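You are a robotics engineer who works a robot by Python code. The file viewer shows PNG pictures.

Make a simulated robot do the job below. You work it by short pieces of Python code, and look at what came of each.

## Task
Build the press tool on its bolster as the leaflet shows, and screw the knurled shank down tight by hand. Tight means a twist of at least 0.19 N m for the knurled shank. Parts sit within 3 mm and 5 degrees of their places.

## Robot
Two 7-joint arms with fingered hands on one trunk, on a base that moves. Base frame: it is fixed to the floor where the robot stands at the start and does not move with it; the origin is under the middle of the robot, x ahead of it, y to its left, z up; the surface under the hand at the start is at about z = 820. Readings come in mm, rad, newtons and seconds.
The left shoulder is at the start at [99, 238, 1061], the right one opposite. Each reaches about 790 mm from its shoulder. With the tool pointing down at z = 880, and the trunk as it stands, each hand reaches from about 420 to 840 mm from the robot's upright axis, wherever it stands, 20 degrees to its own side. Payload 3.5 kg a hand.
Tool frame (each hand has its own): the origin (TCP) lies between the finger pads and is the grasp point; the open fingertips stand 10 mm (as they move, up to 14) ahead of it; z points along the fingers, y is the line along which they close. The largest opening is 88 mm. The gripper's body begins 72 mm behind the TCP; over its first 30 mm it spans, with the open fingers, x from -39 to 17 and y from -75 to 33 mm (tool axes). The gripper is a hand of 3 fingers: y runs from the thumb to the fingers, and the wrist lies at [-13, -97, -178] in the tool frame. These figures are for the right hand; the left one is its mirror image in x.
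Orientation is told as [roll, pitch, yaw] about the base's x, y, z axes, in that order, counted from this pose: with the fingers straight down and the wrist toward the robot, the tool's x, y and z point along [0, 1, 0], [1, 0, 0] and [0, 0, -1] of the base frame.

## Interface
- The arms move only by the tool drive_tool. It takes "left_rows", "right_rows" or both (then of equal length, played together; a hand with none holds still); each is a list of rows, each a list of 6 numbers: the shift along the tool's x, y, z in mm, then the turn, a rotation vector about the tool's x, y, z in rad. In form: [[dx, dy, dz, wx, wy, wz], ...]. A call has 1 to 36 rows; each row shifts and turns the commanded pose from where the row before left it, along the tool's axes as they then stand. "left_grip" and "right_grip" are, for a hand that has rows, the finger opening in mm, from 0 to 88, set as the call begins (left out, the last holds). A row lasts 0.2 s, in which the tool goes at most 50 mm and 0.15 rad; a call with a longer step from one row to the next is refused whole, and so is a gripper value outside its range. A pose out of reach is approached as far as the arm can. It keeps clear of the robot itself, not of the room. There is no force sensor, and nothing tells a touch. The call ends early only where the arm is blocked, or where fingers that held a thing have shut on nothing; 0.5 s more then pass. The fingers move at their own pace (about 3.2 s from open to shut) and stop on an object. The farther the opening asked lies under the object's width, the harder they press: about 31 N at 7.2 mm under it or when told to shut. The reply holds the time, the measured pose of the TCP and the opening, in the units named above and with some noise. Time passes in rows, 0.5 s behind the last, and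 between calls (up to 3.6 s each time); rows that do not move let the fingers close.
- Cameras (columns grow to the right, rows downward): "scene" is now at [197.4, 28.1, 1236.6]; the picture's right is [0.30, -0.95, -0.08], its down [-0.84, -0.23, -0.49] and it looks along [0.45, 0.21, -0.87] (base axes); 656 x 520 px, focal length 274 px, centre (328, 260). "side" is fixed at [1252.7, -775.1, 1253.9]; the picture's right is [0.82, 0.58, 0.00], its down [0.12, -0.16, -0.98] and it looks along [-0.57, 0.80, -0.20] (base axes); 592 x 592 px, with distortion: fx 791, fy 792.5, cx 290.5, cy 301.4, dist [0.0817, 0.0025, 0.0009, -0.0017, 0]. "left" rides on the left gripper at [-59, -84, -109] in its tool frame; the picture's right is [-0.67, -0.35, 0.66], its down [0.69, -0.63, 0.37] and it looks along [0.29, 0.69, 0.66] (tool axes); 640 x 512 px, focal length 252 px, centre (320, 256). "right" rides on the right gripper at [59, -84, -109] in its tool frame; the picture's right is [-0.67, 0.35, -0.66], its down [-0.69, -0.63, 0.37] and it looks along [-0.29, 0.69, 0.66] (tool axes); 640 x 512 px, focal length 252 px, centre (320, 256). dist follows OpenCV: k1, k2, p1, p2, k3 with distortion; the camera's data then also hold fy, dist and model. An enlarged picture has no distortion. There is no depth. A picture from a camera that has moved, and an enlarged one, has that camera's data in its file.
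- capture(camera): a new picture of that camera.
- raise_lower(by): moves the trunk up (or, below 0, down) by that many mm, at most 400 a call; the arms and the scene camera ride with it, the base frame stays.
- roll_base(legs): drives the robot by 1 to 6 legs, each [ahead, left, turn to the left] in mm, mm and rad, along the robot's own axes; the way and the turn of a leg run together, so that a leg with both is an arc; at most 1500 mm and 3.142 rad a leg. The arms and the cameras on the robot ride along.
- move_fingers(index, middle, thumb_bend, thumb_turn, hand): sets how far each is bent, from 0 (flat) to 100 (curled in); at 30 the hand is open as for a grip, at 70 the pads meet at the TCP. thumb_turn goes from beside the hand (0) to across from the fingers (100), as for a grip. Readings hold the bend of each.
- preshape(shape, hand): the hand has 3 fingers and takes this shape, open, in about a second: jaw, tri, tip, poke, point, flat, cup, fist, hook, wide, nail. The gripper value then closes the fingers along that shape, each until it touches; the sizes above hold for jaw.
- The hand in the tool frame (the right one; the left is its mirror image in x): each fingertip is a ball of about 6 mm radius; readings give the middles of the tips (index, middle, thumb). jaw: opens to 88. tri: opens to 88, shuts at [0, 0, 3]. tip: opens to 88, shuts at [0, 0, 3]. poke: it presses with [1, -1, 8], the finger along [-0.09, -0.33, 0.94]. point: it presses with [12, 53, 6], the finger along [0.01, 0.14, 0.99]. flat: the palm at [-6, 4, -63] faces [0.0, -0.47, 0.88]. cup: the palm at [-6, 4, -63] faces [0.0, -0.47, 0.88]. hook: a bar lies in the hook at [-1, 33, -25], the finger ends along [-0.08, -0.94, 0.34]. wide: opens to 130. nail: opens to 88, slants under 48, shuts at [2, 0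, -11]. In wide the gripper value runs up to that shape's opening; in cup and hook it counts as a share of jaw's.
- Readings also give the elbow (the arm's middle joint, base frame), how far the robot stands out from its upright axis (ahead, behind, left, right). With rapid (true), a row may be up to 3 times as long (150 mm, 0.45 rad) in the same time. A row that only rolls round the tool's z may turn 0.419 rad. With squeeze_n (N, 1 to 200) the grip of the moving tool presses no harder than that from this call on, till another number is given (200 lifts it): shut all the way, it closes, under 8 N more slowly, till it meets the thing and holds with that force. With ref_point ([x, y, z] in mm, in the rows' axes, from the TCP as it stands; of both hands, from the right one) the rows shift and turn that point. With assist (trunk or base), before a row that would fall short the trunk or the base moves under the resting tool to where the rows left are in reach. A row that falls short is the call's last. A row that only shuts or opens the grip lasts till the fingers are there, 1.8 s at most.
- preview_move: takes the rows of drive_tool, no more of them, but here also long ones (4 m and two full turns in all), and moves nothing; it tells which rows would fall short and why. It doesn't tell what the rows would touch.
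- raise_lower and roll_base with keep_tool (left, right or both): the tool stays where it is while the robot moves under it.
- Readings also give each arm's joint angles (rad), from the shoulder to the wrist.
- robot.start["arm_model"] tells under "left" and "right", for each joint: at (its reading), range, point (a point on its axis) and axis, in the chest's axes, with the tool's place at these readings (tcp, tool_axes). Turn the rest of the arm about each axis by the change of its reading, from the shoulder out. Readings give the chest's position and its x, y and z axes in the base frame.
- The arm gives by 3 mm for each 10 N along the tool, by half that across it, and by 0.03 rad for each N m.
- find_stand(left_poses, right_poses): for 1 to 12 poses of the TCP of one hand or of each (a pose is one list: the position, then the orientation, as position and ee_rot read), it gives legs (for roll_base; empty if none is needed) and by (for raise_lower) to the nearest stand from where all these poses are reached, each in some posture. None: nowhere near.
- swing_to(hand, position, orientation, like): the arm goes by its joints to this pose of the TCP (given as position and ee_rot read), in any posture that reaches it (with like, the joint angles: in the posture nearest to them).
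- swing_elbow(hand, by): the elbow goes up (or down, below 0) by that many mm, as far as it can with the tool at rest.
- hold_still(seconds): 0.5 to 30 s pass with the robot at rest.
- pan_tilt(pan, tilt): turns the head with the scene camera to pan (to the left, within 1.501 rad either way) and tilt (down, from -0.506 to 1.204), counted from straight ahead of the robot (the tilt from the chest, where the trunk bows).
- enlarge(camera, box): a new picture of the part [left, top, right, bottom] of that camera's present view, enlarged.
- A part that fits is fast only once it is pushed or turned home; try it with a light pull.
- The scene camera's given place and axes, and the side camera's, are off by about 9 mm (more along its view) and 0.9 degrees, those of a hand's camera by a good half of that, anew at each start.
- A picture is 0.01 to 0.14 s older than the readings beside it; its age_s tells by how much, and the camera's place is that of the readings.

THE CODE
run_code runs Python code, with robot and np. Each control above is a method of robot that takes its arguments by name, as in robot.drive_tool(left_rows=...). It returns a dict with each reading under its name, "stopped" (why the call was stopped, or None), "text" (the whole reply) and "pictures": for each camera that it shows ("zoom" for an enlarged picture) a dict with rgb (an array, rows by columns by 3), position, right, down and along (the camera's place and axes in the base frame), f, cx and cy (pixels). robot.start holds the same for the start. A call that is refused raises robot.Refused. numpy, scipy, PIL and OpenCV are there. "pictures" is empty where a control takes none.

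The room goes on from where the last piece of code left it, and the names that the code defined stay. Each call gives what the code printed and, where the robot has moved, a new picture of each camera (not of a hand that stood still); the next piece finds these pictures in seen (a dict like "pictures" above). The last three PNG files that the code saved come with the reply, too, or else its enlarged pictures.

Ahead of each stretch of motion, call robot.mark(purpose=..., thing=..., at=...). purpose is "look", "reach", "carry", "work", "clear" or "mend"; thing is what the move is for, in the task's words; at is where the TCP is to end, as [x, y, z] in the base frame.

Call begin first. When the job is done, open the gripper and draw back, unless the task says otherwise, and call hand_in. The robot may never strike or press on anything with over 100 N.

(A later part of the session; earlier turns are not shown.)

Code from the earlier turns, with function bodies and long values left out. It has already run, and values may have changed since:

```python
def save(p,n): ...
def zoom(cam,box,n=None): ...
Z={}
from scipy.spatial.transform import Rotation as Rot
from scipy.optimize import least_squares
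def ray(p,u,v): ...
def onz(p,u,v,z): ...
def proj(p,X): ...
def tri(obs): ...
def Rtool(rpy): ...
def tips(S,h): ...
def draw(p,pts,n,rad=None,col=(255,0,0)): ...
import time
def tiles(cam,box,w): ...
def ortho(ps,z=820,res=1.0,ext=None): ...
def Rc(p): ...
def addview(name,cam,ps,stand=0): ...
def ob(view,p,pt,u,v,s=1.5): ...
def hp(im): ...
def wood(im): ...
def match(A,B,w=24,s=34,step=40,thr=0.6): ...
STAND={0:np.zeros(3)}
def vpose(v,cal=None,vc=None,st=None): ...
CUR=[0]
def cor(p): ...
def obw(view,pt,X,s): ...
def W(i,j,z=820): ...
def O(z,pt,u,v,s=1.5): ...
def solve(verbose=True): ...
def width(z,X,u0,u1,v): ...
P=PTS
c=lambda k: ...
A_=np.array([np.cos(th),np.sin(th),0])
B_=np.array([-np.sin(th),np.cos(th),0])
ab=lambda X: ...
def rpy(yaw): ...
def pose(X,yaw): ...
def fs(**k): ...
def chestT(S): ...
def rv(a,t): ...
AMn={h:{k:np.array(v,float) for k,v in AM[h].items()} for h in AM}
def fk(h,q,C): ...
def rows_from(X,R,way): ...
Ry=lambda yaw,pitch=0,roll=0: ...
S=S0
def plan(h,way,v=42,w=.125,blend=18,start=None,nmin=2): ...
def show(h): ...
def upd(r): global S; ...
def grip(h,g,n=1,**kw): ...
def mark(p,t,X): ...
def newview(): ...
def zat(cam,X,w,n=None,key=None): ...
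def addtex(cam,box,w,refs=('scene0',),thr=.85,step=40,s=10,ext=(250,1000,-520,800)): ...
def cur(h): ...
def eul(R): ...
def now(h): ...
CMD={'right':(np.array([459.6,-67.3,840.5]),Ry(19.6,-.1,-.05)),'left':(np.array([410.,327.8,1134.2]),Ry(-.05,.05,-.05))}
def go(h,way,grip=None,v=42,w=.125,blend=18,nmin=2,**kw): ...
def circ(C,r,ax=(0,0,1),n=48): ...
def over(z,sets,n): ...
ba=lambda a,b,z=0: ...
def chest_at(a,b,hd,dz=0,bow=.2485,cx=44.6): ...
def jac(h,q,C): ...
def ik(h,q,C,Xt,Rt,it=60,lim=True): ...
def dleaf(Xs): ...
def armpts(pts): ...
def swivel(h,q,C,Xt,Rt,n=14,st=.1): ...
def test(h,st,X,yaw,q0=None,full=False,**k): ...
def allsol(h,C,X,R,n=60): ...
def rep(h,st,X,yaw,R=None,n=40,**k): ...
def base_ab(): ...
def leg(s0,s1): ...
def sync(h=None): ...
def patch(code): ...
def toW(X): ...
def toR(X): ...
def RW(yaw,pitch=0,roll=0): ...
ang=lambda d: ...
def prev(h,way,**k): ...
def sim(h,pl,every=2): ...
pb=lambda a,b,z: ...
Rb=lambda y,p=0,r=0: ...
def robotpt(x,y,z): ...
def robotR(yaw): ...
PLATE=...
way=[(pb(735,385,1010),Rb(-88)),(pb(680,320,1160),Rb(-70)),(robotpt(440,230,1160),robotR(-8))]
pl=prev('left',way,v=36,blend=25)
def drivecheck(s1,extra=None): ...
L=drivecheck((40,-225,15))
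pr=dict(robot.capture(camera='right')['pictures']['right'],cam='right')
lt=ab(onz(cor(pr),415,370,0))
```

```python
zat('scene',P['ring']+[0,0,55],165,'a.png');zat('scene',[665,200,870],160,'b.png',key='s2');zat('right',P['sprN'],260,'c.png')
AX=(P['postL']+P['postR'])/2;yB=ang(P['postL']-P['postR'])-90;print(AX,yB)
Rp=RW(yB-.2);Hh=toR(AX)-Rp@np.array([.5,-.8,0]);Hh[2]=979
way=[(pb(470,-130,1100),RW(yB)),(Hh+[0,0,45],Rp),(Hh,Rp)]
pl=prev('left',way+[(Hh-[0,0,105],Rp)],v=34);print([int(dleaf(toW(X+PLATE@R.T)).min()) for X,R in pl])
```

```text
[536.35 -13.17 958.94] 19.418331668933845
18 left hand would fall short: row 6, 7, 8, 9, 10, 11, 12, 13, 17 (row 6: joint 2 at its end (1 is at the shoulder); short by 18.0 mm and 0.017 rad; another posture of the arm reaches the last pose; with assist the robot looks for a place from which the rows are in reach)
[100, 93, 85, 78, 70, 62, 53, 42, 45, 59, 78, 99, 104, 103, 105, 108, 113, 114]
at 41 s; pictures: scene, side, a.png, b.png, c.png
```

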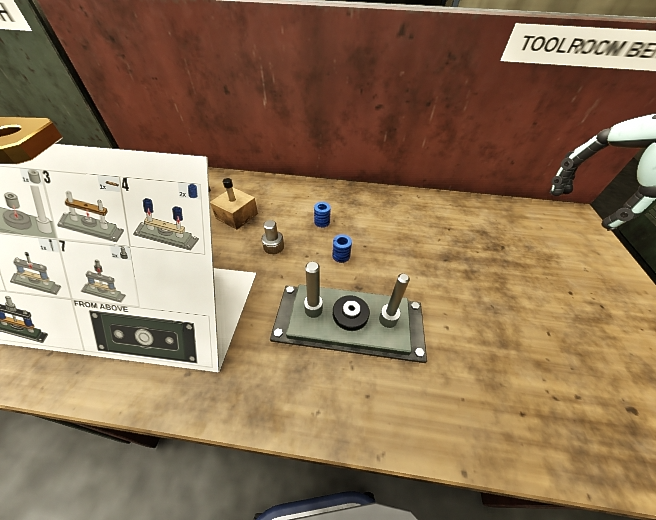

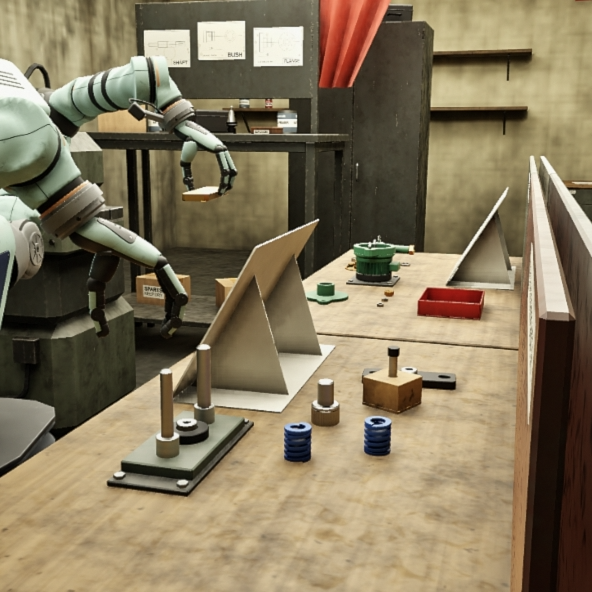

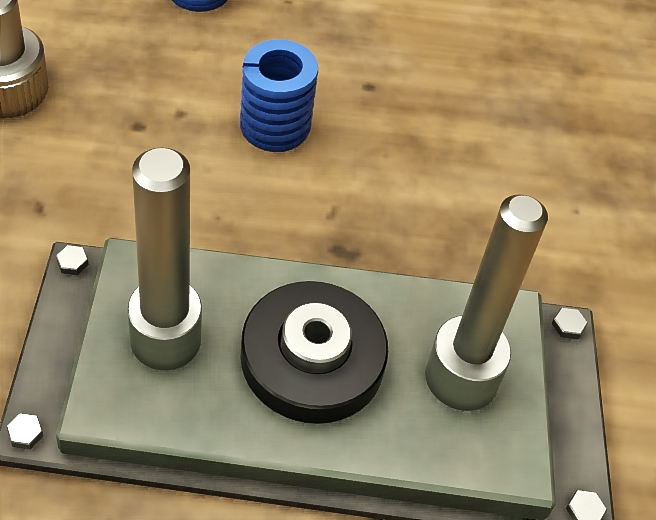

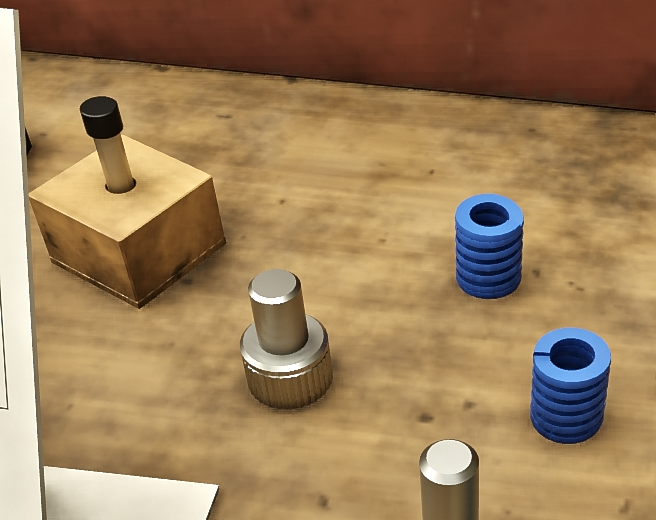

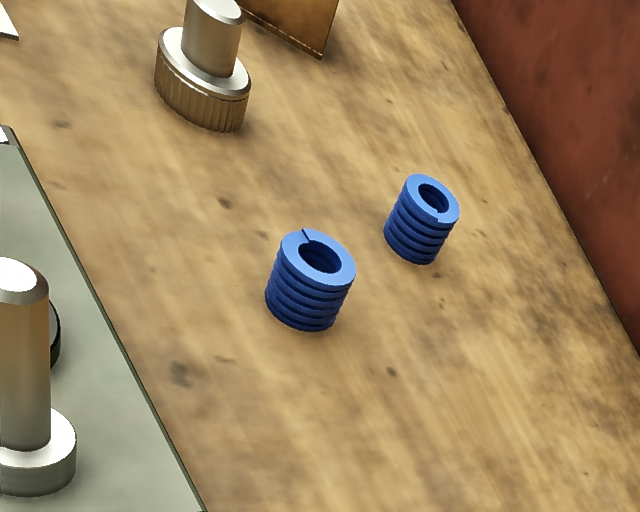

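```python
O('scene','postL',161,165,1);O('scene','postR',524.5,209,1);O('scene','b1',71.5,258,1);O('scene','b2',24,429,1);O('scene','b3',571,321,1)
O('s2','punch',99,104.5);O('s2','shank',274,284);O('s2','sprF',489,214.5);O('s2','sprN',572,354);O('right','sprN',320,256.5);O('right','sprF',433.5,198)
solve(False)
AX=(P['postL']+P['postR'])/2;yB=ang(P['postL']-P['postR'])-90;print(AX,yB)
Rp=RW(yB-.2);Hh=toR(AX)-Rp@np.array([.5,-.8,0]);Hh[2]=979
print(ab(toW(CMD['left'][0])))
def prev2(h,way,tail=(),**k):
    pl=plan(h,way,start=CMD[h],**k);r=robot.preview_move(**{h+'_rows':rows_from(*CMD[h],pl+list(tail))});print(len(pl),r['text'].split('\n')[0][:170]);return pl
tail=[(Hh-[0,0,z],Rp) for z in (20,40,60,80,102)]
for way in [[(pb(410,-60,1060),Rb(0)),(pb(470,-180,1020),Rp),(Hh+[0,0,20],Rp),(Hh,Rp)],
            [(pb(380,80,1050),Rb(0)),(pb(400,-170,1010),Rp),(Hh+[0,0,20],Rp),(Hh,Rp)],
            [(pb(520,20,1160),Rb(0)),(pb(520,-170,1140),Rp),(Hh+[0,0,40],Rp),(Hh,Rp)]]:
    pl=prev2('left',way,tail,v=30);print([int(dleaf(toW(X+PLATE@R.T)).min()) for X,R in pl])
C=chestT(S);q0=np.array(S['left_joint angles'])
qg,e,pts=ik('left',[2,.8,-1.5,1.9,1.6,-1.7,2.1],C,Hh+[0,0,40],Rp);print(qg,e,ab(pts[3]))
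for t in np.linspace(0,1,11):
    X,R,pts,_=fk('left',q0+(qg-q0)*t,C);print(ab(toW(X)).round(),eul(R).round(),dleaf(toW(armpts(pts))).min().round(),dleaf(toW(X+PLATE@R.T)).min().round())
```

```text
table z 821.27 median res 0.27 876
scene [-1.82  2.91  4.36] [ 1.18 -0.57  0.31]
side [ 4.27 -4.43 -0.6 ] [-0.57 -0.3  -0.48]
left [-5.39 -0.52 -7.56] [ 0.23  0.   -0.19]
right [ 1.05 -1.57  3.79] [-0.45  0.27 -0.15]
stand 1 [-6.52 -8.69] -1.085184071896141
stand 2 [-20.11  -3.81] 0.9047786933150687
outliers [('left0', 'leftt0', np.float64(3.2))] 13
[536.25 -13.05 958.98] 19.43725301021476
[ 410.43  118.71 1161.2 ]
16 left hand would fall short: row 8, 9, 10, 11, 12, 13, 14, 15, 17, 18, 19, 20, 21 (row 8: joint 2 at its end (1 is at the shoulder); short by 15.0 mm and 0.017 rad; anothe
[100, 95, 90, 87, 82, 76, 70, 60, 48, 38, 47, 68, 90, 102, 103, 103]
19 left hand would fall short: row 10, 11, 12, 13, 14, 15, 16, 17, 18, 20, 21, 22, 23, 24 (row 10: joint 2 at its end (1 is at the shoulder); short by 12.0 mm and 0.0 rad; a
[100, 96, 92, 88, 84, 79, 74, 70, 66, 61, 57, 61, 76, 88, 90, 96, 103, 103, 103]
19 left hand would fall short: row 6, 7, 8, 9, 10, 11, 12, 13, 23, 24 (row 6: joint 2 at its end (1 is at the shoulder); short by 29.0 mm and 0.035 rad; another posture of t
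[98, 87, 75, 67, 62, 63, 61, 59, 56, 54, 64, 81, 88, 90, 97, 104, 104, 103, 103]
[ 2.21  0.58 -1.34  1.88  1.88 -1.72  2.08] 7.336555373157775e-05 [ 374.74   94.43 1212.98]
[ 406.  116. 1165.] [-0. -0. 26.] 289.0 108.0
[ 401.  168. 1172.] [-10.  -3.  35.] 301.0 120.0
[ 405.  200. 1160.] [-20.  -3.  41.] 290.0 115.0
[ 424.  206. 1138.] [-28.   0.  43.] 260.0 89.0
[ 453.  185. 1115.] [-34.   4.  41.] 217.0 52.0
[ 485.  139. 1095.] [-36.   8.  38.] 173.0 13.0
[ 511.   72. 1081.] [-35.  10.  33.] 140.0 17.0
[ 525.   -5. 1070.] [-31.  11.  28.] 122.0 28.0
[ 524.  -81. 1057.] [-23.  10.  24.] 117.0 23.0
[ 514. -146. 1040.] [-13.   6.  21.] 154.0 67.0
[ 502. -192. 1019.] [ 0. -0. 18.] 194.0 106.0
at 41 s; pictures: scene, side
```

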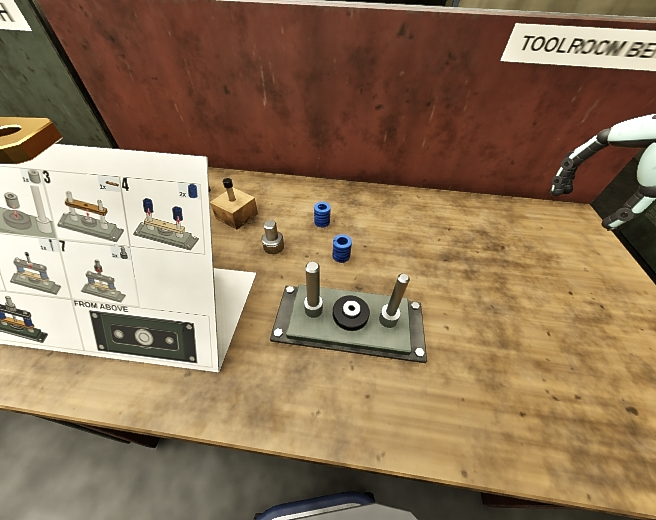

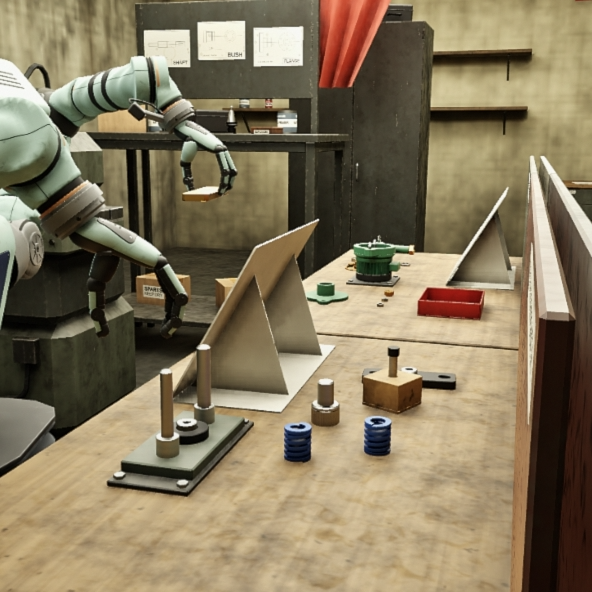

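```python
res=[];t=time.time()
for x in (380,330,280):
  for y in (230,300,370):
    for z in (1080,1000):
      for yw in (-8,-40):
        way=[(robotpt(x,y,z),robotR(yw)),(pb(350,-120,1000),Rp),(pb(470,-192,1005),Rp),(Hh+[0,0,18],Rp),(Hh,Rp)]
        pl=plan('left',way,start=CMD['left'],v=34)
        cl=min(dleaf(toW(X+PLATE@R.T)).min() for X,R in pl)
        r=robot.preview_move(left_rows=rows_from(*CMD['left'],pl+tail))['text'].split('\n')[0]
        print(x,y,z,yw,len(pl),int(cl),r[:60],r[r.find('('):][:40] if '(' in r else '')
print(time.time()-t)
```

```text
380 230 1080 -8 18 74 left hand would fall short: row 10, 11, 12, 13, 14, 15, 16,  (row 10: joint 2 at its end (1 is at the
380 230 1080 -40 20 75 left hand would fall short: row 12, 13, 14, 15, 16, 17, 18,  (row 12: joint 2 at its end (1 is at the
380 230 1000 -8 20 71 left hand would fall short: row 7, 9, 13, 14, 15, 16, 17, 18 (row 7: joint 4 at its end (1 is at the 
380 230 1000 -40 20 55 left hand would fall short: row 10, 13, 14, 15, 16, 17, 18,  (row 10: joint 4 at its end (1 is at the
380 300 1080 -8 21 74 left hand would fall short: row 13, 14, 15, 16, 17, 18, 19,  (row 13: joint 2, 4 at its end (1 is at 
380 300 1080 -40 21 74 left hand would fall short: row 13, 14, 15, 16, 17, 18, 19,  (row 13: joint 2, 4 at its end (1 is at 
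380 300 1000 -8 22 74 left hand would fall short: row 9, 10, 11, 12, 13, 18, 19, 2 (row 9: joint 4 at its end (1 is at the 
380 300 1000 -40 22 69 left hand would fall short: row 10, 11, 12, 13, 14, 15, 19,  (row 10: joint 4 at its end (1 is at the
380 370 1080 -8 24 74 left hand would fall short: row 13, 17, 18, 19, 20, 21, 22,  (row 13: joint 4 at its end (1 is at the
380 370 1080 -40 24 74 left hand would fall short: row 16, 17, 18, 19, 20, 21, 22,  (row 16: joint 2, 4 at its end (1 is at 
380 370 1000 -8 25 74 left hand would fall short: row 11, 12, 13, 14, 15, 16, 17,  (row 11: joint 4 at its end (1 is at the
380 370 1000 -40 25 74 left hand would fall short: row 12, 13, 14, 15, 16, 17, 18,  (row 12: joint 4 at its end (1 is at the
330 230 1080 -8 19 74 left hand would fall short: row 11, 12, 13, 14, 15, 16, 17,  (row 11: joint 2, 4 at its end (1 is at 
330 230 1080 -40 19 74 left hand would fall short: row 11, 12, 13, 14, 15, 16, 17,  (row 11: joint 2, 4 at its end (1 is at 
330 230 1000 -8 20 74 left hand would fall short: row 6, 7, 12, 13, 14, 15, 16, 17 (row 6: joint 4 at its end (1 is at the 
330 230 1000 -40 20 74 left hand would fall short: row 7, 8, 9, 10, 11, 12, 13, 18, (row 7: joint 4 at its end (1 is at the 
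330 300 1080 -8 21 74 left hand would fall short: row 9, 10, 11, 16, 17, 18, 19, 2 (row 9: joint 4 at its end (1 is at the 
330 300 1080 -40 21 74 left hand would fall short: row 10, 11, 12, 13, 17, 18, 19,  (row 10: joint 4 at its end (1 is at the
330 300 1000 -8 22 74 left hand would fall short: row 7, 8, 9, 10, 11, 17, 18, 19, (row 7: joint 4 at its end (1 is at the 
330 300 1000 -40 22 74 left hand would fall short: row 8, 9, 10, 11, 12, 13, 14, 15 (row 8: joint 4 at its end (1 is at the 
330 370 1080 -8 24 74 left hand would fall short: row 11, 12, 13, 14, 15, 16, 21,  (row 11: joint 4 at its end (1 is at the
330 370 1080 -40 24 74 left hand would fall short: row 12, 13, 14, 15, 16, 17, 22,  (row 12: joint 4 at its end (1 is at the
330 370 1000 -8 26 74 left hand would fall short: row 10, 11, 12, 13, 14, 15, 16,  (row 10: joint 4 at its end (1 is at the
330 370 1000 -40 26 74 left hand would fall short: row 11, 12, 13, 14, 15, 16, 17,  (row 11: joint 4 at its end (1 is at the
280 230 1080 -8 20 74 left hand would fall short: row 6, 7, 8, 10, 14, 15, 16, 17, (row 6: joint 4 at its end (1 is at the 
280 230 1080 -40 20 74 left hand would fall short: row 7, 8, 9, 10, 11, 12, 13, 18, (row 7: joint 4 at its end (1 is at the 
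280 230 1000 -8 21 74 left hand would fall short: row 6, 7, 8, 14, 15, 16, 17, 18, (row 6: joint 4 at its end (1 is at the 
280 230 1000 -40 21 74 left hand would fall short: row 6, 7, 8, 9, 14, 15, 16, 17,  (row 6: joint 4 at its end (1 is at the 
280 300 1080 -8 22 74 left hand would fall short: row 7, 8, 9, 10, 11, 12, 13, 14, (row 7: joint 4 at its end (1 is at the 
280 300 1080 -40 22 74 left hand would fall short: row 9, 10, 11, 12, 13, 14, 15 (r (row 9: joint 4 at its end (1 is at the 
280 300 1000 -8 23 74 left hand would fall short: row 6, 7, 8, 9, 16, 17, 18, 19,  (row 6: joint 4 at its end (1 is at the 
280 300 1000 -40 23 74 left hand would fall short: row 7, 8, 9, 10, 11, 12, 13, 14, (row 7: joint 4 at its end (1 is at the 
280 370 1080 -8 25 74 left hand would fall short: row 10, 11, 12, 13, 14, 15, 16,  (row 10: joint 4 at its end (1 is at the
280 370 1080 -40 25 74 left hand would fall short: row 12, 13, 14, 15, 16, 17, 18,  (row 12: joint 4 at its end (1 is at the
280 370 1000 -8 26 74 left hand would fall short: row 8, 9, 10, 11, 12, 13, 14, 15 (row 8: joint 4 at its end (1 is at the 
280 370 1000 -40 26 74 left hand would fall short: row 11, 12, 13, 14, 15, 16, 17,  (row 11: joint 4 at its end (1 is at the
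24.573697328567505
at 41 s; pictures: scene, side
```

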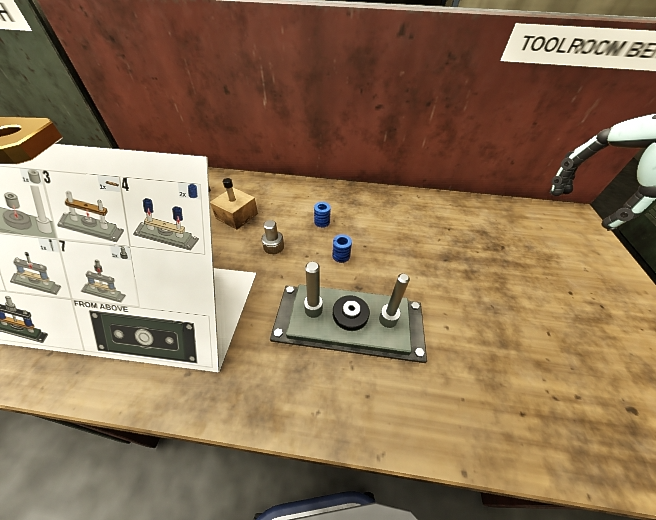

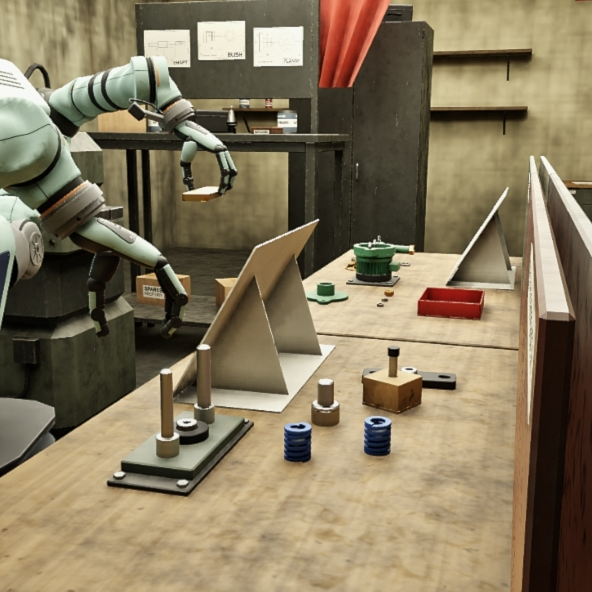

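```python
def swingeval(h,q0,qg,C,body=PLATE,n=15):
    out=[]
    for t in np.linspace(0,1,n):
        X,R,pts,_=fk(h,q0+(qg-q0)*t,C);out.append(np.r_[dleaf(toW(armpts(pts))).min(),dleaf(toW(X+body@R.T)).min(),np.degrees(np.arccos(-R[2,2])),X])
    o=np.array(out);return o[:,0].min(),o[:,1].min(),o[:,2].max(),np.linalg.norm(np.diff(o[:,3:],axis=0),axis=1).sum()
res=[]
for a in (420,480):
  for b in (-190,-100,-20):
    for z in (1080,1150,1200):
      for yw in (0,):
        Xt=pb(a,b,z);q,e,pts=ik('left',[2.4,.8,-1.4,1.9,1.9,-1.7,2.],C,Xt,Rb(yw))
        if e>2e-3: continue
        for k,qq,pts in swivel('left',q,C,Xt,Rb(yw),n=10)[::2]:
            ev=swingeval('left',q0,qq,C);res.append((a,b,z,yw,qq,np.array(ev),ev[3]+np.linalg.norm(Xt-Hh),ab(toW(pts[3]))))
for r in sorted([r for r in res if r[5][1]>60],key=lambda r:r[6]+8*r[5][2])[:22]: print(r[:4],r[4],r[5].round(),int(r[6]),r[7].round())
```

```text
(420, -20, 1080, 0) [ 1.91  1.14 -0.83  2.29  2.24 -2.07  2.02] [218.  62.  19. 302.] 517 [ 262.  261. 1175.]
(420, -20, 1080, 0) [ 2.09  1.23 -1.06  2.3   2.17 -1.84  1.9 ] [219.  61.  20. 296.] 511 [ 236.  262. 1210.]
(420, -20, 1080, 0) [ 1.77  1.03 -0.66  2.28  2.34 -2.32  2.16] [216.  62.  19. 312.] 527 [ 287.  252. 1140.]
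(420, -20, 1080, 0) [ 1.69  0.93 -0.53  2.28  2.48 -2.59  2.34] [213.  62.  20. 324.] 539 [ 307.  240. 1112.]
(420, -20, 1150, 0) [ 2.14  1.18 -0.91  2.11  2.4  -2.07  1.91] [260.  91.  22. 285.] 540 [ 243.  248. 1224.]
(420, -20, 1150, 0) [ 2.    1.08 -0.72  2.1   2.48 -2.31  2.07] [257.  93.  22. 292.] 547 [ 272.  243. 1196.]
(420, -20, 1150, 0) [ 2.33  1.25 -1.15  2.12  2.35 -1.86  1.78] [261.  89.  24. 281.] 537 [ 214.  248. 1252.]
(420, -20, 1150, 0) [ 2.53  1.29 -1.41  2.12  2.33 -1.67  1.67] [259.  85.  25. 280.] 536 [ 187.  241. 1278.]
(420, -20, 1150, 0) [ 1.91  0.98 -0.57  2.1   2.6  -2.57  2.27] [252.  94.  23. 301.] 556 [ 296.  232. 1172.]
(420, -20, 1150, 0) [ 2.75  1.29 -1.68  2.12  2.33 -1.5   1.56] [256.  79.  28. 281.] 536 [ 161.  229. 1302.]
(420, -20, 1150, 0) [ 1.86  0.9  -0.49  2.09  2.78 -2.82  2.48] [230.  95.  24. 311.] 566 [ 311.  222. 1156.]
(420, -20, 1150, 0) [ 2.96  1.26 -1.95  2.12  2.34 -1.34  1.44] [249.  71.  30. 285.] 540 [ 136.  211. 1326.]
(420, -20, 1200, 0) [ 2.18  1.1  -0.81  1.95  2.55 -2.29  1.98] [285. 108.  25. 297.] 588 [ 256.  232. 1234.]
(420, -20, 1200, 0) [ 2.33  1.19 -1.03  1.96  2.49 -2.07  1.82] [286. 107.  25. 293.] 584 [ 226.  235. 1259.]
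(420, -20, 1200, 0) [ 2.52  1.24 -1.28  1.96  2.47 -1.87  1.68] [285. 103.  26. 291.] 582 [ 196.  232. 1282.]
(420, -20, 1200, 0) [ 2.08  1.01 -0.65  1.95  2.66 -2.54  2.17] [283. 108.  25. 303.] 594 [ 282.  224. 1212.]
(420, -20, 1200, 0) [ 2.72  1.26 -1.54  1.97  2.46 -1.69  1.55] [281.  97.  28. 291.] 582 [ 168.  223. 1305.]
(420, -20, 1200, 0) [ 2.02  0.94 -0.54  1.94  2.82 -2.79  2.39] [261. 108.  26. 310.] 602 [ 300.  215. 1197.]
(420, -100, 1150, 0) [ 2.34  0.97 -1.08  2.04  2.36 -1.99  2.05] [251.  79.  30. 361.] 571 [ 273.  188. 1265.]
(420, -100, 1150, 0) [ 2.19  0.88 -0.89  2.04  2.43 -2.24  2.21] [246.  80.  30. 369.] 579 [ 303.  183. 1233.]
(420, -100, 1150, 0) [ 2.52  1.03 -1.31  2.05  2.33 -1.76  1.91] [254.  77.  32. 356.] 566 [ 240.  186. 1296.]
(420, -100, 1150, 0) [ 2.09  0.79 -0.74  2.03  2.54 -2.5   2.4 ] [241.  82.  30. 377.] 587 [ 327.  172. 1205.]
at 41 s; pictures: none, as the robot has not moved
```

```python
Xt=pb(410,-5,1135);qg,e,pts=ik('left',[2.1,1.2,-.92,2.15,2.35,-2.05,1.9],C,Xt,Rb(0));ev=swingeval('left',q0,qg,C);print(qg,e,ev);assert ev[1]>80
upd(robot.swing_to(hand='left',position=Xt.tolist(),orientation=np.radians(eul(Rb(0))).tolist(),like=qg.tolist()));show('left');CMD['left']=(Xt,Rb(0));print(Xt)
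way=[(pb(470,-170,1070),Rp),(Hh+[0,0,35],Rp),(Hh,Rp)]
pl=prev2('left',way,tail,v=32);print([int(dleaf(toW(X+PLATE@R.T)).min()) for X,R in pl]);sim('left',pl+tail)
Z['g3']=zoom('left',[230,180,490,410],'a.png')
```

```text
[ 2.09  1.25 -0.89  2.19  2.38 -2.03  1.89] 5.234286833509633e-06 (np.float64(259.04627560348285), np.float64(94.91562836782708), np.float64(20.18389075714558), np.float64(263.23905458930375))
Traceback (most recent call last):
  File "code47", line 3, in <module>
    upd(robot.swing_to(hand='left',position=Xt.tolist(),orientation=np.radians(eul(Rb(0))).tolist(),like=qg.tolist()));show('left');CMD['left']=(Xt,Rb(0));print(Xt)
        ~~~~~~~~~~~~~~^^^^^^^^^^^^^^^^^^^^^^^^^^^^^^^^^^^^^^^^^^^^^^^^^^^^^^^^^^^^^^^^^^^^^^^^^^^^^^^^^^^^^^^^^^^^^^^
Refused: it found no way there; nothing moved
at 41 s; pictures: scene, side
```

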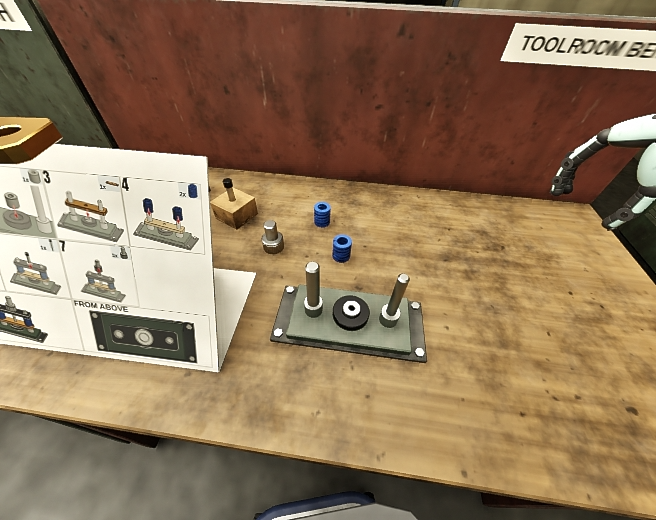

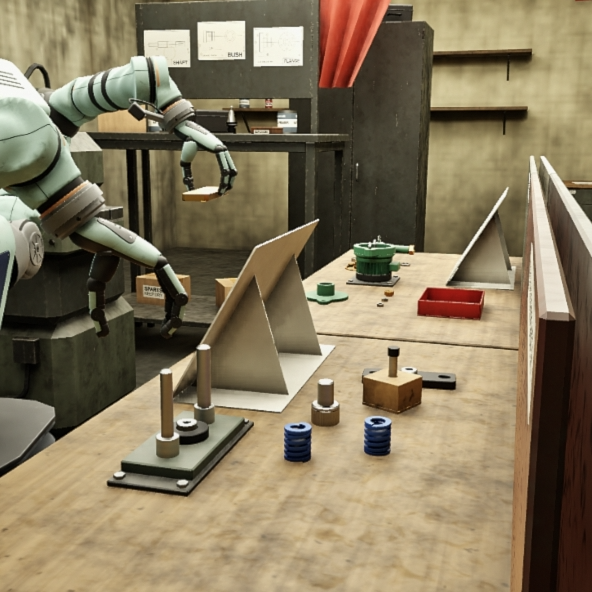

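```python
cands=[]
for a,b,z in [(430,0,1150),(440,40,1160),(420,60,1140),(470,-10,1200),(450,80,1170)]:
    for yw in (0,-15):
        Xt=pb(a,b,z);q,e,pts=ik('left',[2.1,1.2,-.92,2.15,2.35,-2.05,1.9],C,Xt,Rb(yw))
        if e>2e-3: continue
        for k,qq,pts in swivel('left',q,C,Xt,Rb(yw),n=10)[::2]:
            ev=swingeval('left',q0,qq,C)
            if ev[1]>75 and ev[2]<27 and 1.6<qq[0]<2.7 and qq[5]>-2.3: cands.append((a,b,z,yw,qq,np.array(ev)))
print(len(cands));done=False
for a,b,z,yw,qq,ev in cands:
    Xt=pb(a,b,z)
    try:
        upd(robot.swing_to(hand='left',position=Xt.tolist(),orientation=np.radians(eul(Rb(yw))).tolist(),like=qq.tolist()));done=True
        print('ok',a,b,z,yw,qq,ev);CMD['left']=(Xt,Rb(yw));show('left');print(Xt);break
    except robot.Refused as ex: print(a,b,z,yw,qq,ev.round(),ex)
if done:
    way=[(pb(480,-175,1090),Rp),(Hh+[0,0,35],Rp),(Hh,Rp)]
    pl=prev2('left',way,tail,v=32);print([int(dleaf(toW(X+PLATE@R.T)).min()) for X,R in pl]);sim('left',pl+tail)
    Z['g3']=zoom('left',[230,180,490,410],'a.png')
```

```text
17
430 0 1150 0 [ 2.49  1.33 -1.4   2.1   2.31 -1.68  1.6 ] [255.  79.  24. 273.] it found no way there; nothing moved
430 0 1150 0 [ 2.28  1.29 -1.14  2.09  2.33 -1.85  1.71] [256.  83.  22. 274.] it found no way there; nothing moved
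430 0 1150 0 [ 2.1   1.22 -0.89  2.09  2.38 -2.06  1.83] [255.  85.  21. 277.] it found no way there; nothing moved
430 0 1150 0 [ 1.95  1.12 -0.69  2.08  2.45 -2.3   1.99] [254.  86.  21. 285.] it found no way there; nothing moved
440 40 1160 0 [ 2.43  1.4  -1.37  2.03  2.33 -1.71  1.47] [257.  79.  21. 257.] it found no way there; nothing moved
440 40 1160 0 [ 2.21  1.36 -1.09  2.03  2.34 -1.87  1.57] [259.  83.  19. 256.] it found no way there; nothing moved
440 40 1160 0 [ 2.03  1.29 -0.84  2.02  2.38 -2.07  1.69] [259.  84.  18. 259.] it found no way there; nothing moved
420 60 1140 0 [ 2.48  1.52 -1.47  2.14  2.31 -1.63  1.41] [258.  88.  19. 230.] it found no way there; nothing moved
420 60 1140 0 [ 2.25  1.5  -1.18  2.14  2.32 -1.76  1.49] [260.  91.  17. 225.] it found no way there; nothing moved
420 60 1140 0 [ 2.03  1.44 -0.91  2.13  2.35 -1.92  1.59] [260.  92.  15. 223.] it found no way there; nothing moved
420 60 1140 0 [ 1.85  1.35 -0.67  2.12  2.4  -2.12  1.71] [260.  92.  15. 225.] it found no way there; nothing moved
470 -10 1200 0 [ 2.13  1.03 -0.82  1.8   2.42 -2.27  1.83] [259.  76.  25. 345.] it found no way there; nothing moved
450 80 1170 0 [ 2.48  1.47 -1.48  1.95  2.34 -1.67  1.29] [258.  77.  20. 249.] it found no way there; nothing moved
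450 80 1170 0 [ 2.26  1.44 -1.19  1.95  2.35 -1.81  1.38] [261.  82.  18. 247.] it found no way there; nothing moved
450 80 1170 0 [ 2.05  1.39 -0.92  1.94  2.36 -1.98  1.49] [262.  85.  17. 247.] it found no way there; nothing moved
450 80 1170 0 [ 1.89  1.29 -0.68  1.93  2.4  -2.19  1.62] [262.  85.  16. 252.] it found no way there; nothing moved
450 80 1170 -15 [ 1.92  1.38 -0.78  1.89  2.41 -1.92  1.17] [261.  75.  15. 242.] it found no way there; nothing moved
at 41 s; pictures: scene, side
```

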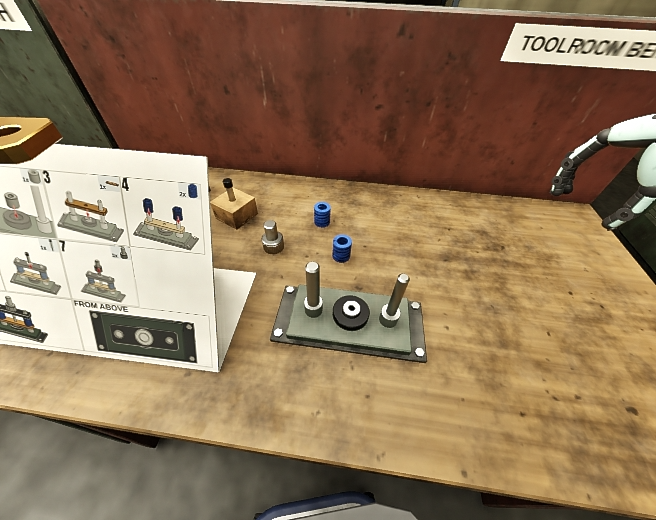

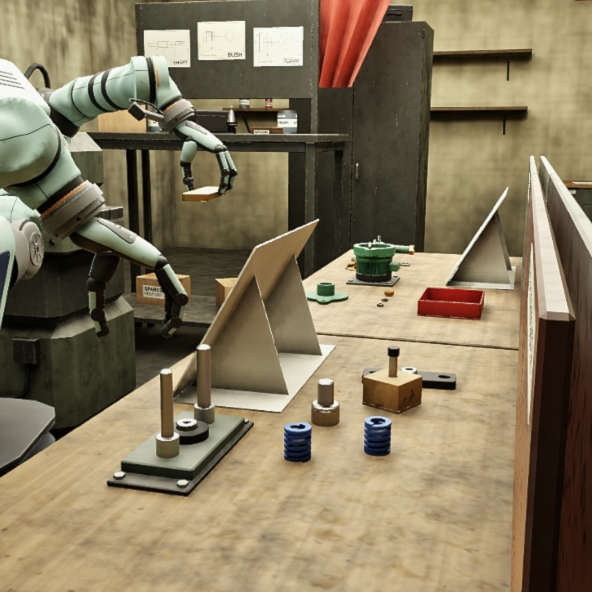

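```python
from scipy.optimize import minimize
def cost(q,ret=False):
    X,R,pts,_=fk('left',q,C);ev=swingeval('left',q0,q,C,n=7)
    return np.r_[R[:2,2]*300,max(ev[2]-TL,0)*5,max(95-ev[1],0),max(q[1]-Q2,0)*300,(X-Hh)*.05,ev[3]*.05,(eul(R)[2]-18.3)*.2,max(1090-X[2],0)]
sols=[]
for TL,Q2 in [(9,1.5),(6,1.55),(3,1.6)]:
    r=least_squares(cost,[1.5,1.5,-.5,2.2,2.4,-1.9,1.4],bounds=(AMn['left']['range'][:,0]+.1,AMn['left']['range'][:,1]-.1),max_nfev=60)
    X,R,pts,_=fk('left',r.x,C);print(r.x,ab(toW(X)).round(),eul(R),np.round(swingeval('left',q0,r.x,C)),ab(toW(pts[3])).round());sols.append((r.x,X,R))
```

```text
[ 1.62  1.5  -0.48  2.38  2.38 -1.83  1.46] [ 366.   44. 1090.] [-0.   -0.05  4.9 ] [268.  99.   9. 193.] [ 159.  316. 1153.]
[ 1.38  1.55 -0.25  2.35  2.43 -1.84  1.31] [ 359.   71. 1090.] [ 0.04 -0.08  2.53] [273. 102.   6. 167.] [ 135.  325. 1133.]
[ 1.07  1.6   0.04  2.31  2.47 -1.85  1.15] [ 350.  104. 1089.] [ 0.16 -0.13  1.06] [280. 108.   4. 138.] [ 103.  331. 1116.]
at 41 s; pictures: none, as the robot has not moved
```

```python
done=False
for qq,X,R in sols:
    Rt=Ry(eul(R)[2]);Xt=X+[4,2,-3]
    try:
        upd(robot.swing_to(hand='left',position=Xt.tolist(),orientation=np.radians(eul(Rt)).tolist(),like=qq.tolist()));done=True
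        print('ok',qq);CMD['left']=(Xt,Rt);show('left');print(Xt);break
    except robot.Refused as ex: print(qq,ex)
if done:
    way=[(pb(420,-165,1040),Rp),(Hh+[0,0,35],Rp),(Hh,Rp)]
    pl=prev2('left',way,tail,v=32);print([int(dleaf(toW(X+PLATE@R.T)).min()) for X,R in pl]);sim('left',pl+tail)
    Z['g3']=zoom('left',[230,180,490,410],'a.png')
```

```text
[ 1.62  1.5  -0.48  2.38  2.38 -1.83  1.46] it found no way there; nothing moved
[ 1.38  1.55 -0.25  2.35  2.43 -1.84  1.31] it found no way there; nothing moved
ok [ 1.07  1.6   0.04  2.31  2.47 -1.85  1.15]
stopped None t 42.7 left [323.2, 215.4, 1086.7] [0.06 0.17 1.32] gap 33.7 
 tips [[-5.5, 24.4, 4.5], [9.2, 25.0, 3.1], [0.2, -26.1, 1.6]] bend [53.0, 53.0, 56.0, 100.0] 
 q [1.107, 1.663, -0.019, 2.307, 2.461, -1.763, 1.098] elbow [-0.6, 345.2, 1131.3] chest [178.5, -163.5, 1066.4] base [142.3, -190.0, 0.603]
[ 322.78  215.51 1086.36]
15 every row is in reach
[100, 95, 88, 82, 75, 68, 62, 59, 68, 81, 87, 96, 104, 103, 103]
0 0.000 [ 1.16  1.64 -0.08  2.32  2.43 -1.76  1.13] el [ 101.  329. 1128.] clear 272
2 0.000 [ 1.55  1.48 -0.44  2.4   2.34 -1.84  1.47] el [ 164.  318. 1140.] clear 258
4 0.000 [ 1.8   1.24 -0.71  2.42  2.25 -1.94  1.83] el [ 236.  283. 1160.] clear 242
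6 0.000 [ 1.98  1.01 -0.92  2.37  2.17 -2.    2.11] el [ 292.  230. 1184.] clear 231
8 0.000 [ 2.11  0.79 -1.07  2.25  2.12 -2.02  2.31] el [ 331.  168. 1202.] clear 234
10 0.000 [ 2.1   0.62 -1.13  2.08  2.02 -2.03  2.32] el [ 356.  126. 1190.] clear 202
12 0.000 [ 2.    0.52 -1.14  1.91  1.86 -2.01  2.19] el [ 374.  107. 1152.] clear 158
14 0.000 [ 1.94  0.49 -1.17  1.91  1.78 -1.99  2.19] el [ 379.  106. 1132.] clear 142
16 0.000 [ 1.86  0.47 -1.22  1.94  1.67 -1.97  2.21] el [ 383.  107. 1103.] clear 123
18 0.000 [ 1.78  0.44 -1.27  1.95  1.55 -1.94  2.21] el [ 384.  108. 1074.] clear 105
19 0.000 [ 1.73  0.43 -1.3   1.94  1.49 -1.92  2.21] el [ 383.  108. 1058.] clear 96
at 43 s; pictures: scene, left, side, a.png
```

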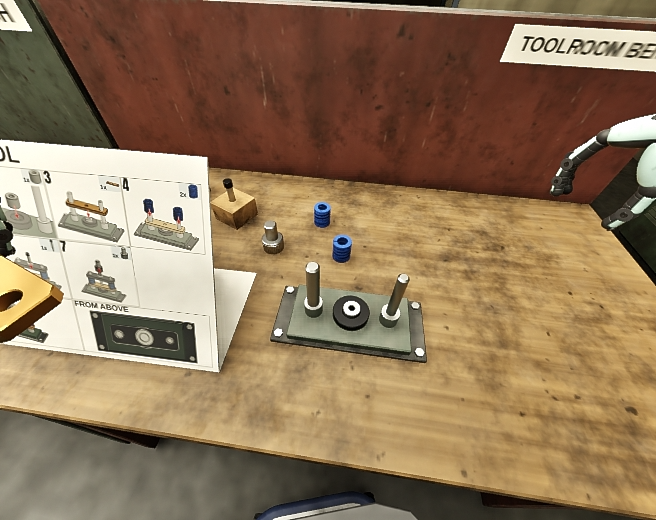

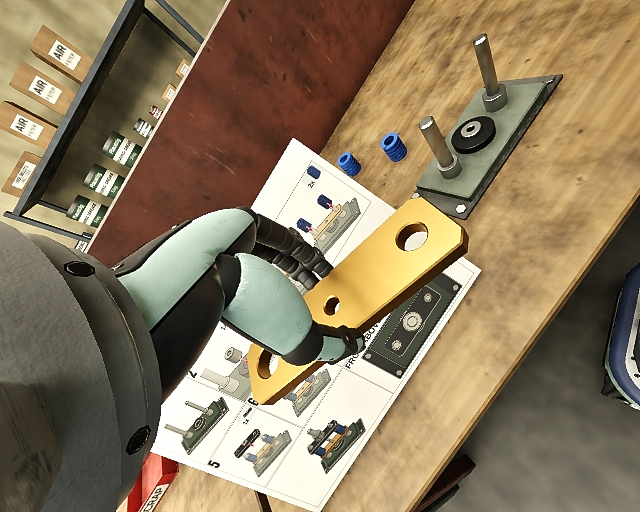

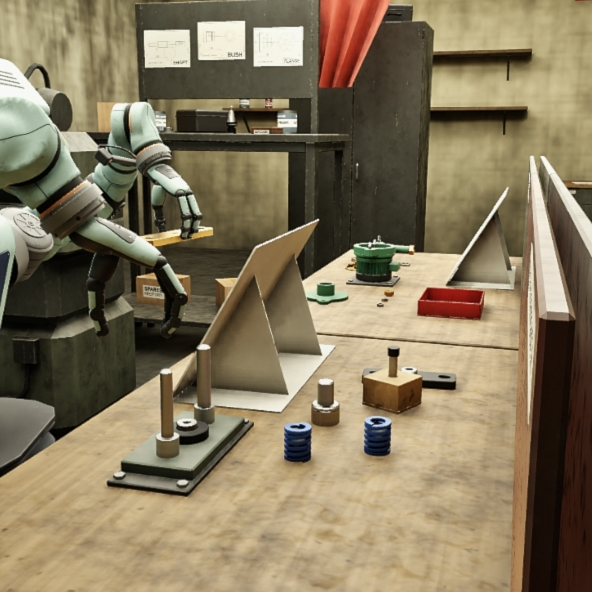

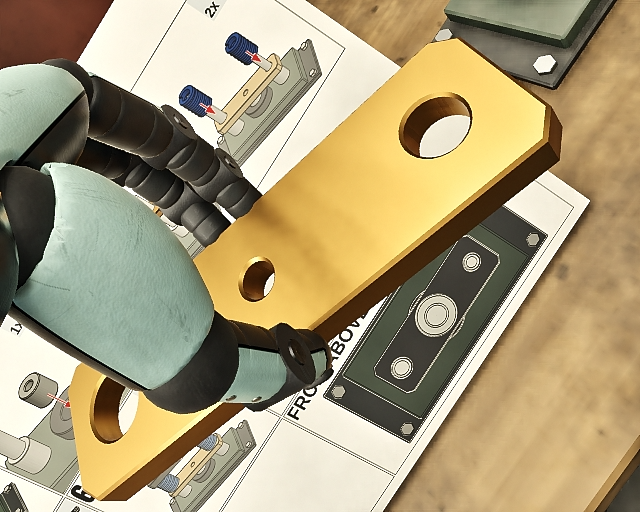

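```python
newview();addtex('left',[330,0,640,256],160,refs=('scene0','scene13'),s=10,step=50)
Hh[2]=977
way=[(pb(420,-165,1040),Rp),(Hh+[0,0,35],Rp),(Hh,Rp)]
go('left',way,v=30)
newview();addtex('left',[330,0,640,512],310,refs=('scene13',),s=10,step=50);solve(False)
zat('side',AX+[0,0,8],100,'a.png');zat('left',AX+[0,0,10],270,'b.png');zat('scene',AX+[0,0,10],170,'c.png');
```

```text
left14 scene0 42 [-1.63  1.69]
left14 scene13 42 [-1.65  1.56]
16 rows; cmd [557.06 -18.25 977.  ] [ 0.    0.   18.33]
stopped None t 47.1 left [556.7, -18.3, 977.5] [-0.06 -0.06 18.28] gap 33.7 
 tips [[-5.5, 24.4, 4.5], [10.4, 24.0, 2.9], [0.2, -25.2, 2.4]] bend [53.0, 53.0, 55.0, 100.0] 
 q [1.953, 0.497, -1.176, 1.934, 1.785, -1.988, 2.206] elbow [346.3, 226.9, 1135.5] chest [179.8, -164.0, 1066.7] base [142.3, -189.9, 0.603]
left15 scene13 33 [-2.94  1.14]
table z 821.29 median res 0.24 1110
scene [-1.99  2.89  4.6 ] [ 1.2  -0.52  0.34]
side [ 3.97 -4.28 -0.67] [-0.56 -0.29 -0.48]
left [-5.14 -0.69 -8.01] [ 0.17 -0.03 -0.17]
right [ 1.06 -1.51  3.82] [-0.45  0.29 -0.14]
stand 1 [-6.45 -8.56] -1.1063517475329863
stand 2 [-20.6   -4.49] 0.9740456461144777
outliers [('left0', 'leftt0', np.float64(3.2))] 12
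at 47 s; pictures: scene, left, side, a.png, b.png, c.png
```

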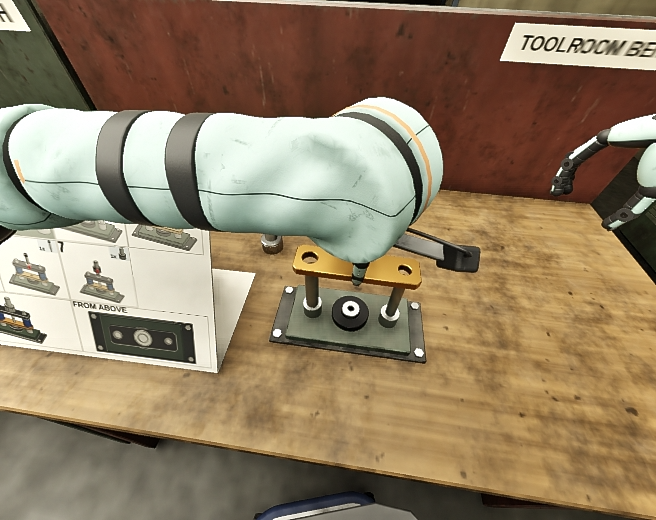

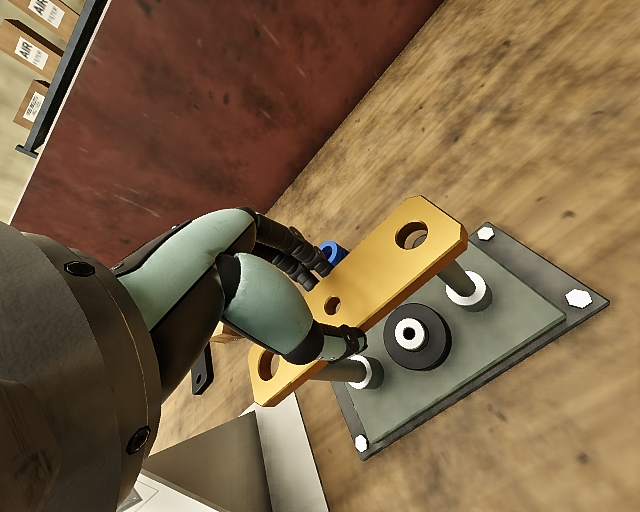

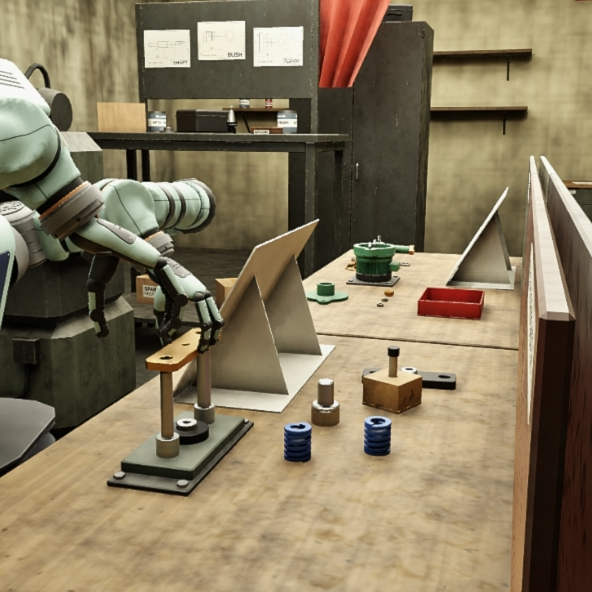

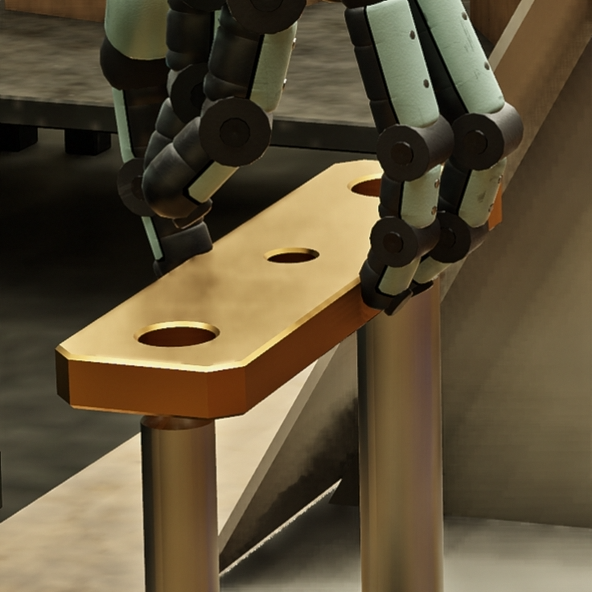

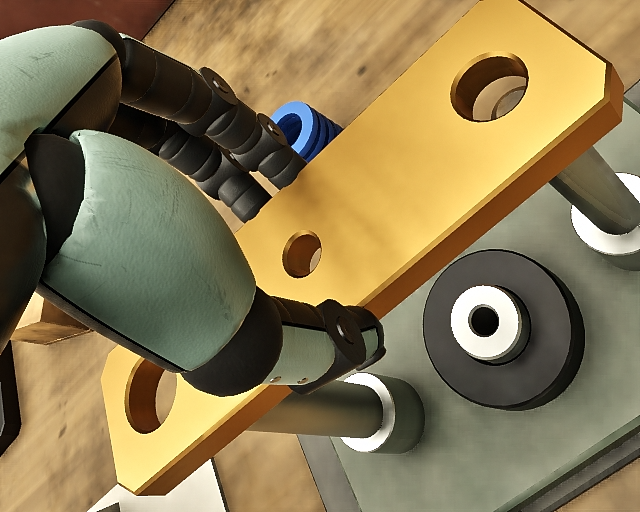

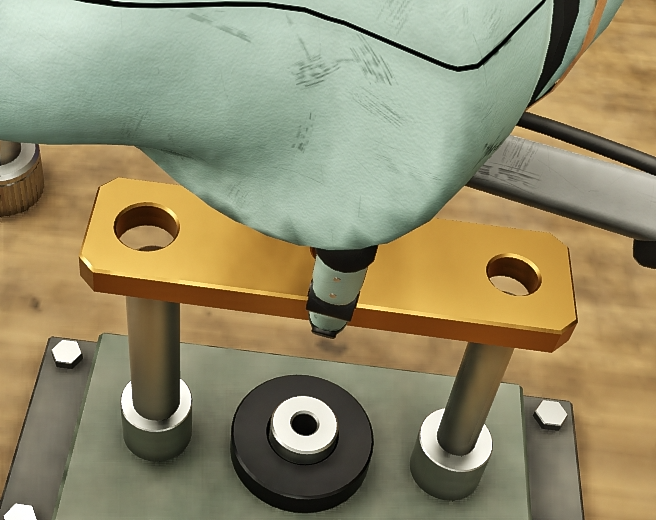

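```python
O('scene','b1',66.5,352,1);O('scene','b3',551,412.5,1)
addtex('scene',[200,280,620,440],210,refs=('scene13',),s=10,step=50)
O('scene','hB',146.5,226.5,1);O('scene','hS',514.5,274.5,1);O('side','hS',178,334,1);O('side','hC',291.5,255.5,1);O('left','hS',490,86.5,1);O('left','hC',302,254,1);O('side','hB',397,185,4)
solve(False)
for n,m in [('hB','postL'),('hS','postR')]: print(n,ab(P[n]-P[m]))
AX=(P['postL']+P['postR'])/2;print(ab(P['hC']-AX),np.linalg.norm(P['hB']-P['hS']))
for z,n in zip(['side','left','scene'],'abc'): over(z,[np.vstack([circ(P['postL']-[0,0,3],10),circ(P['postR']-[0,0,3],8)]),np.vstack([circ(P['hB'],11.6),circ(P['hS'],9.6)])],n+'.png')
```

```text
scene15 scene13 24 [ 0.72 -0.49]
table z 821.30 median res 0.24 1167
scene [-1.92  2.83  4.56] [ 1.2  -0.52  0.33]
side [ 3.75 -4.2  -0.55] [-0.55 -0.28 -0.49]
left [-5.29 -0.74 -8.02] [ 0.15 -0.02 -0.16]
right [ 1.06 -1.52  3.82] [-0.45  0.28 -0.15]
stand 1 [-6.45 -8.57] -1.1056767716091276
stand 2 [-20.51  -4.41] 0.9673485918790022
outliers [('left0', 'leftt0', np.float64(3.1))] 12
hB [-0.75  1.56 19.63]
hS [-0.34  0.93 16.45]
[-0.81  1.09 18.14] 124.4374726216486
at 47 s; pictures: a.png, b.png, c.png
```

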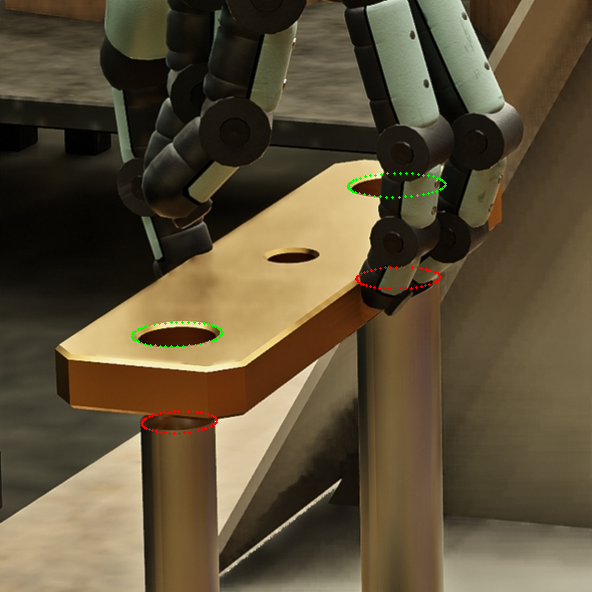

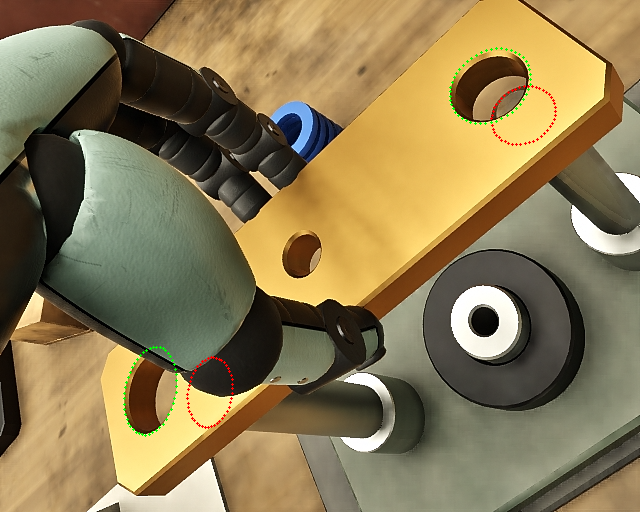

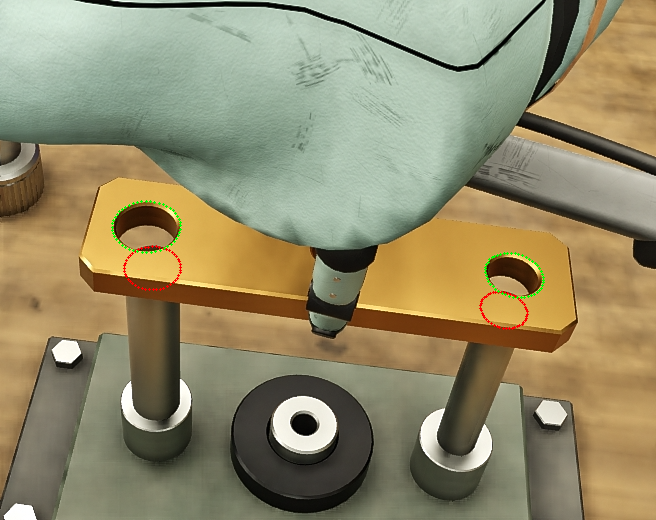

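```python
def zon(z,u,v,X):
    o,d=ray(c(z),u,v);t=(X-o)[:2]@d[:2]/(d[:2]@d[:2]);return (o+t*d)[2]
print('collar',zon('d3',287.5,349.5,P['postR']))
def dW(da,db,dz): return Rot.from_euler('z',-STAND[CUR[0]][2]).apply(ba(da,db,dz))
H1=CMD['left'][0]+dW(.6,-1.2,0);R1=Rot.from_rotvec(dW(np.radians(-1.0),0,np.radians(-.15))).as_matrix()@Rp
go('left',[(H1-[0,0,3],R1),(H1-[0,0,30],R1)],v=6,blend=.5)
newview();zat('side',AX+[0,0,-8],100,'a.png');zoom('left',[230,180,490,410],'b.png');
```

```text
collar 869.7931783211009
8 rows; cmd [558.01 -19.19 947.  ] [-1.   -0.   18.18]
stopped None t 49.1 left [557.4, -19.4, 947.3] [-0.74  0.06 18.33] gap 34.1 
 tips [[-4.2, 24.1, 3.6], [8.2, 24.5, 4.6], [0.0, -26.2, 2.1]] bend [53.0, 53.0, 55.0, 100.0] 
 q [1.868, 0.476, -1.19, 1.953, 1.695, -1.983, 2.218] elbow [347.8, 230.2, 1107.2] chest [178.8, -163.8, 1066.8] base [142.3, -190.0, 0.603]
at 49 s; pictures: scene, left, side, a.png, b.png
```

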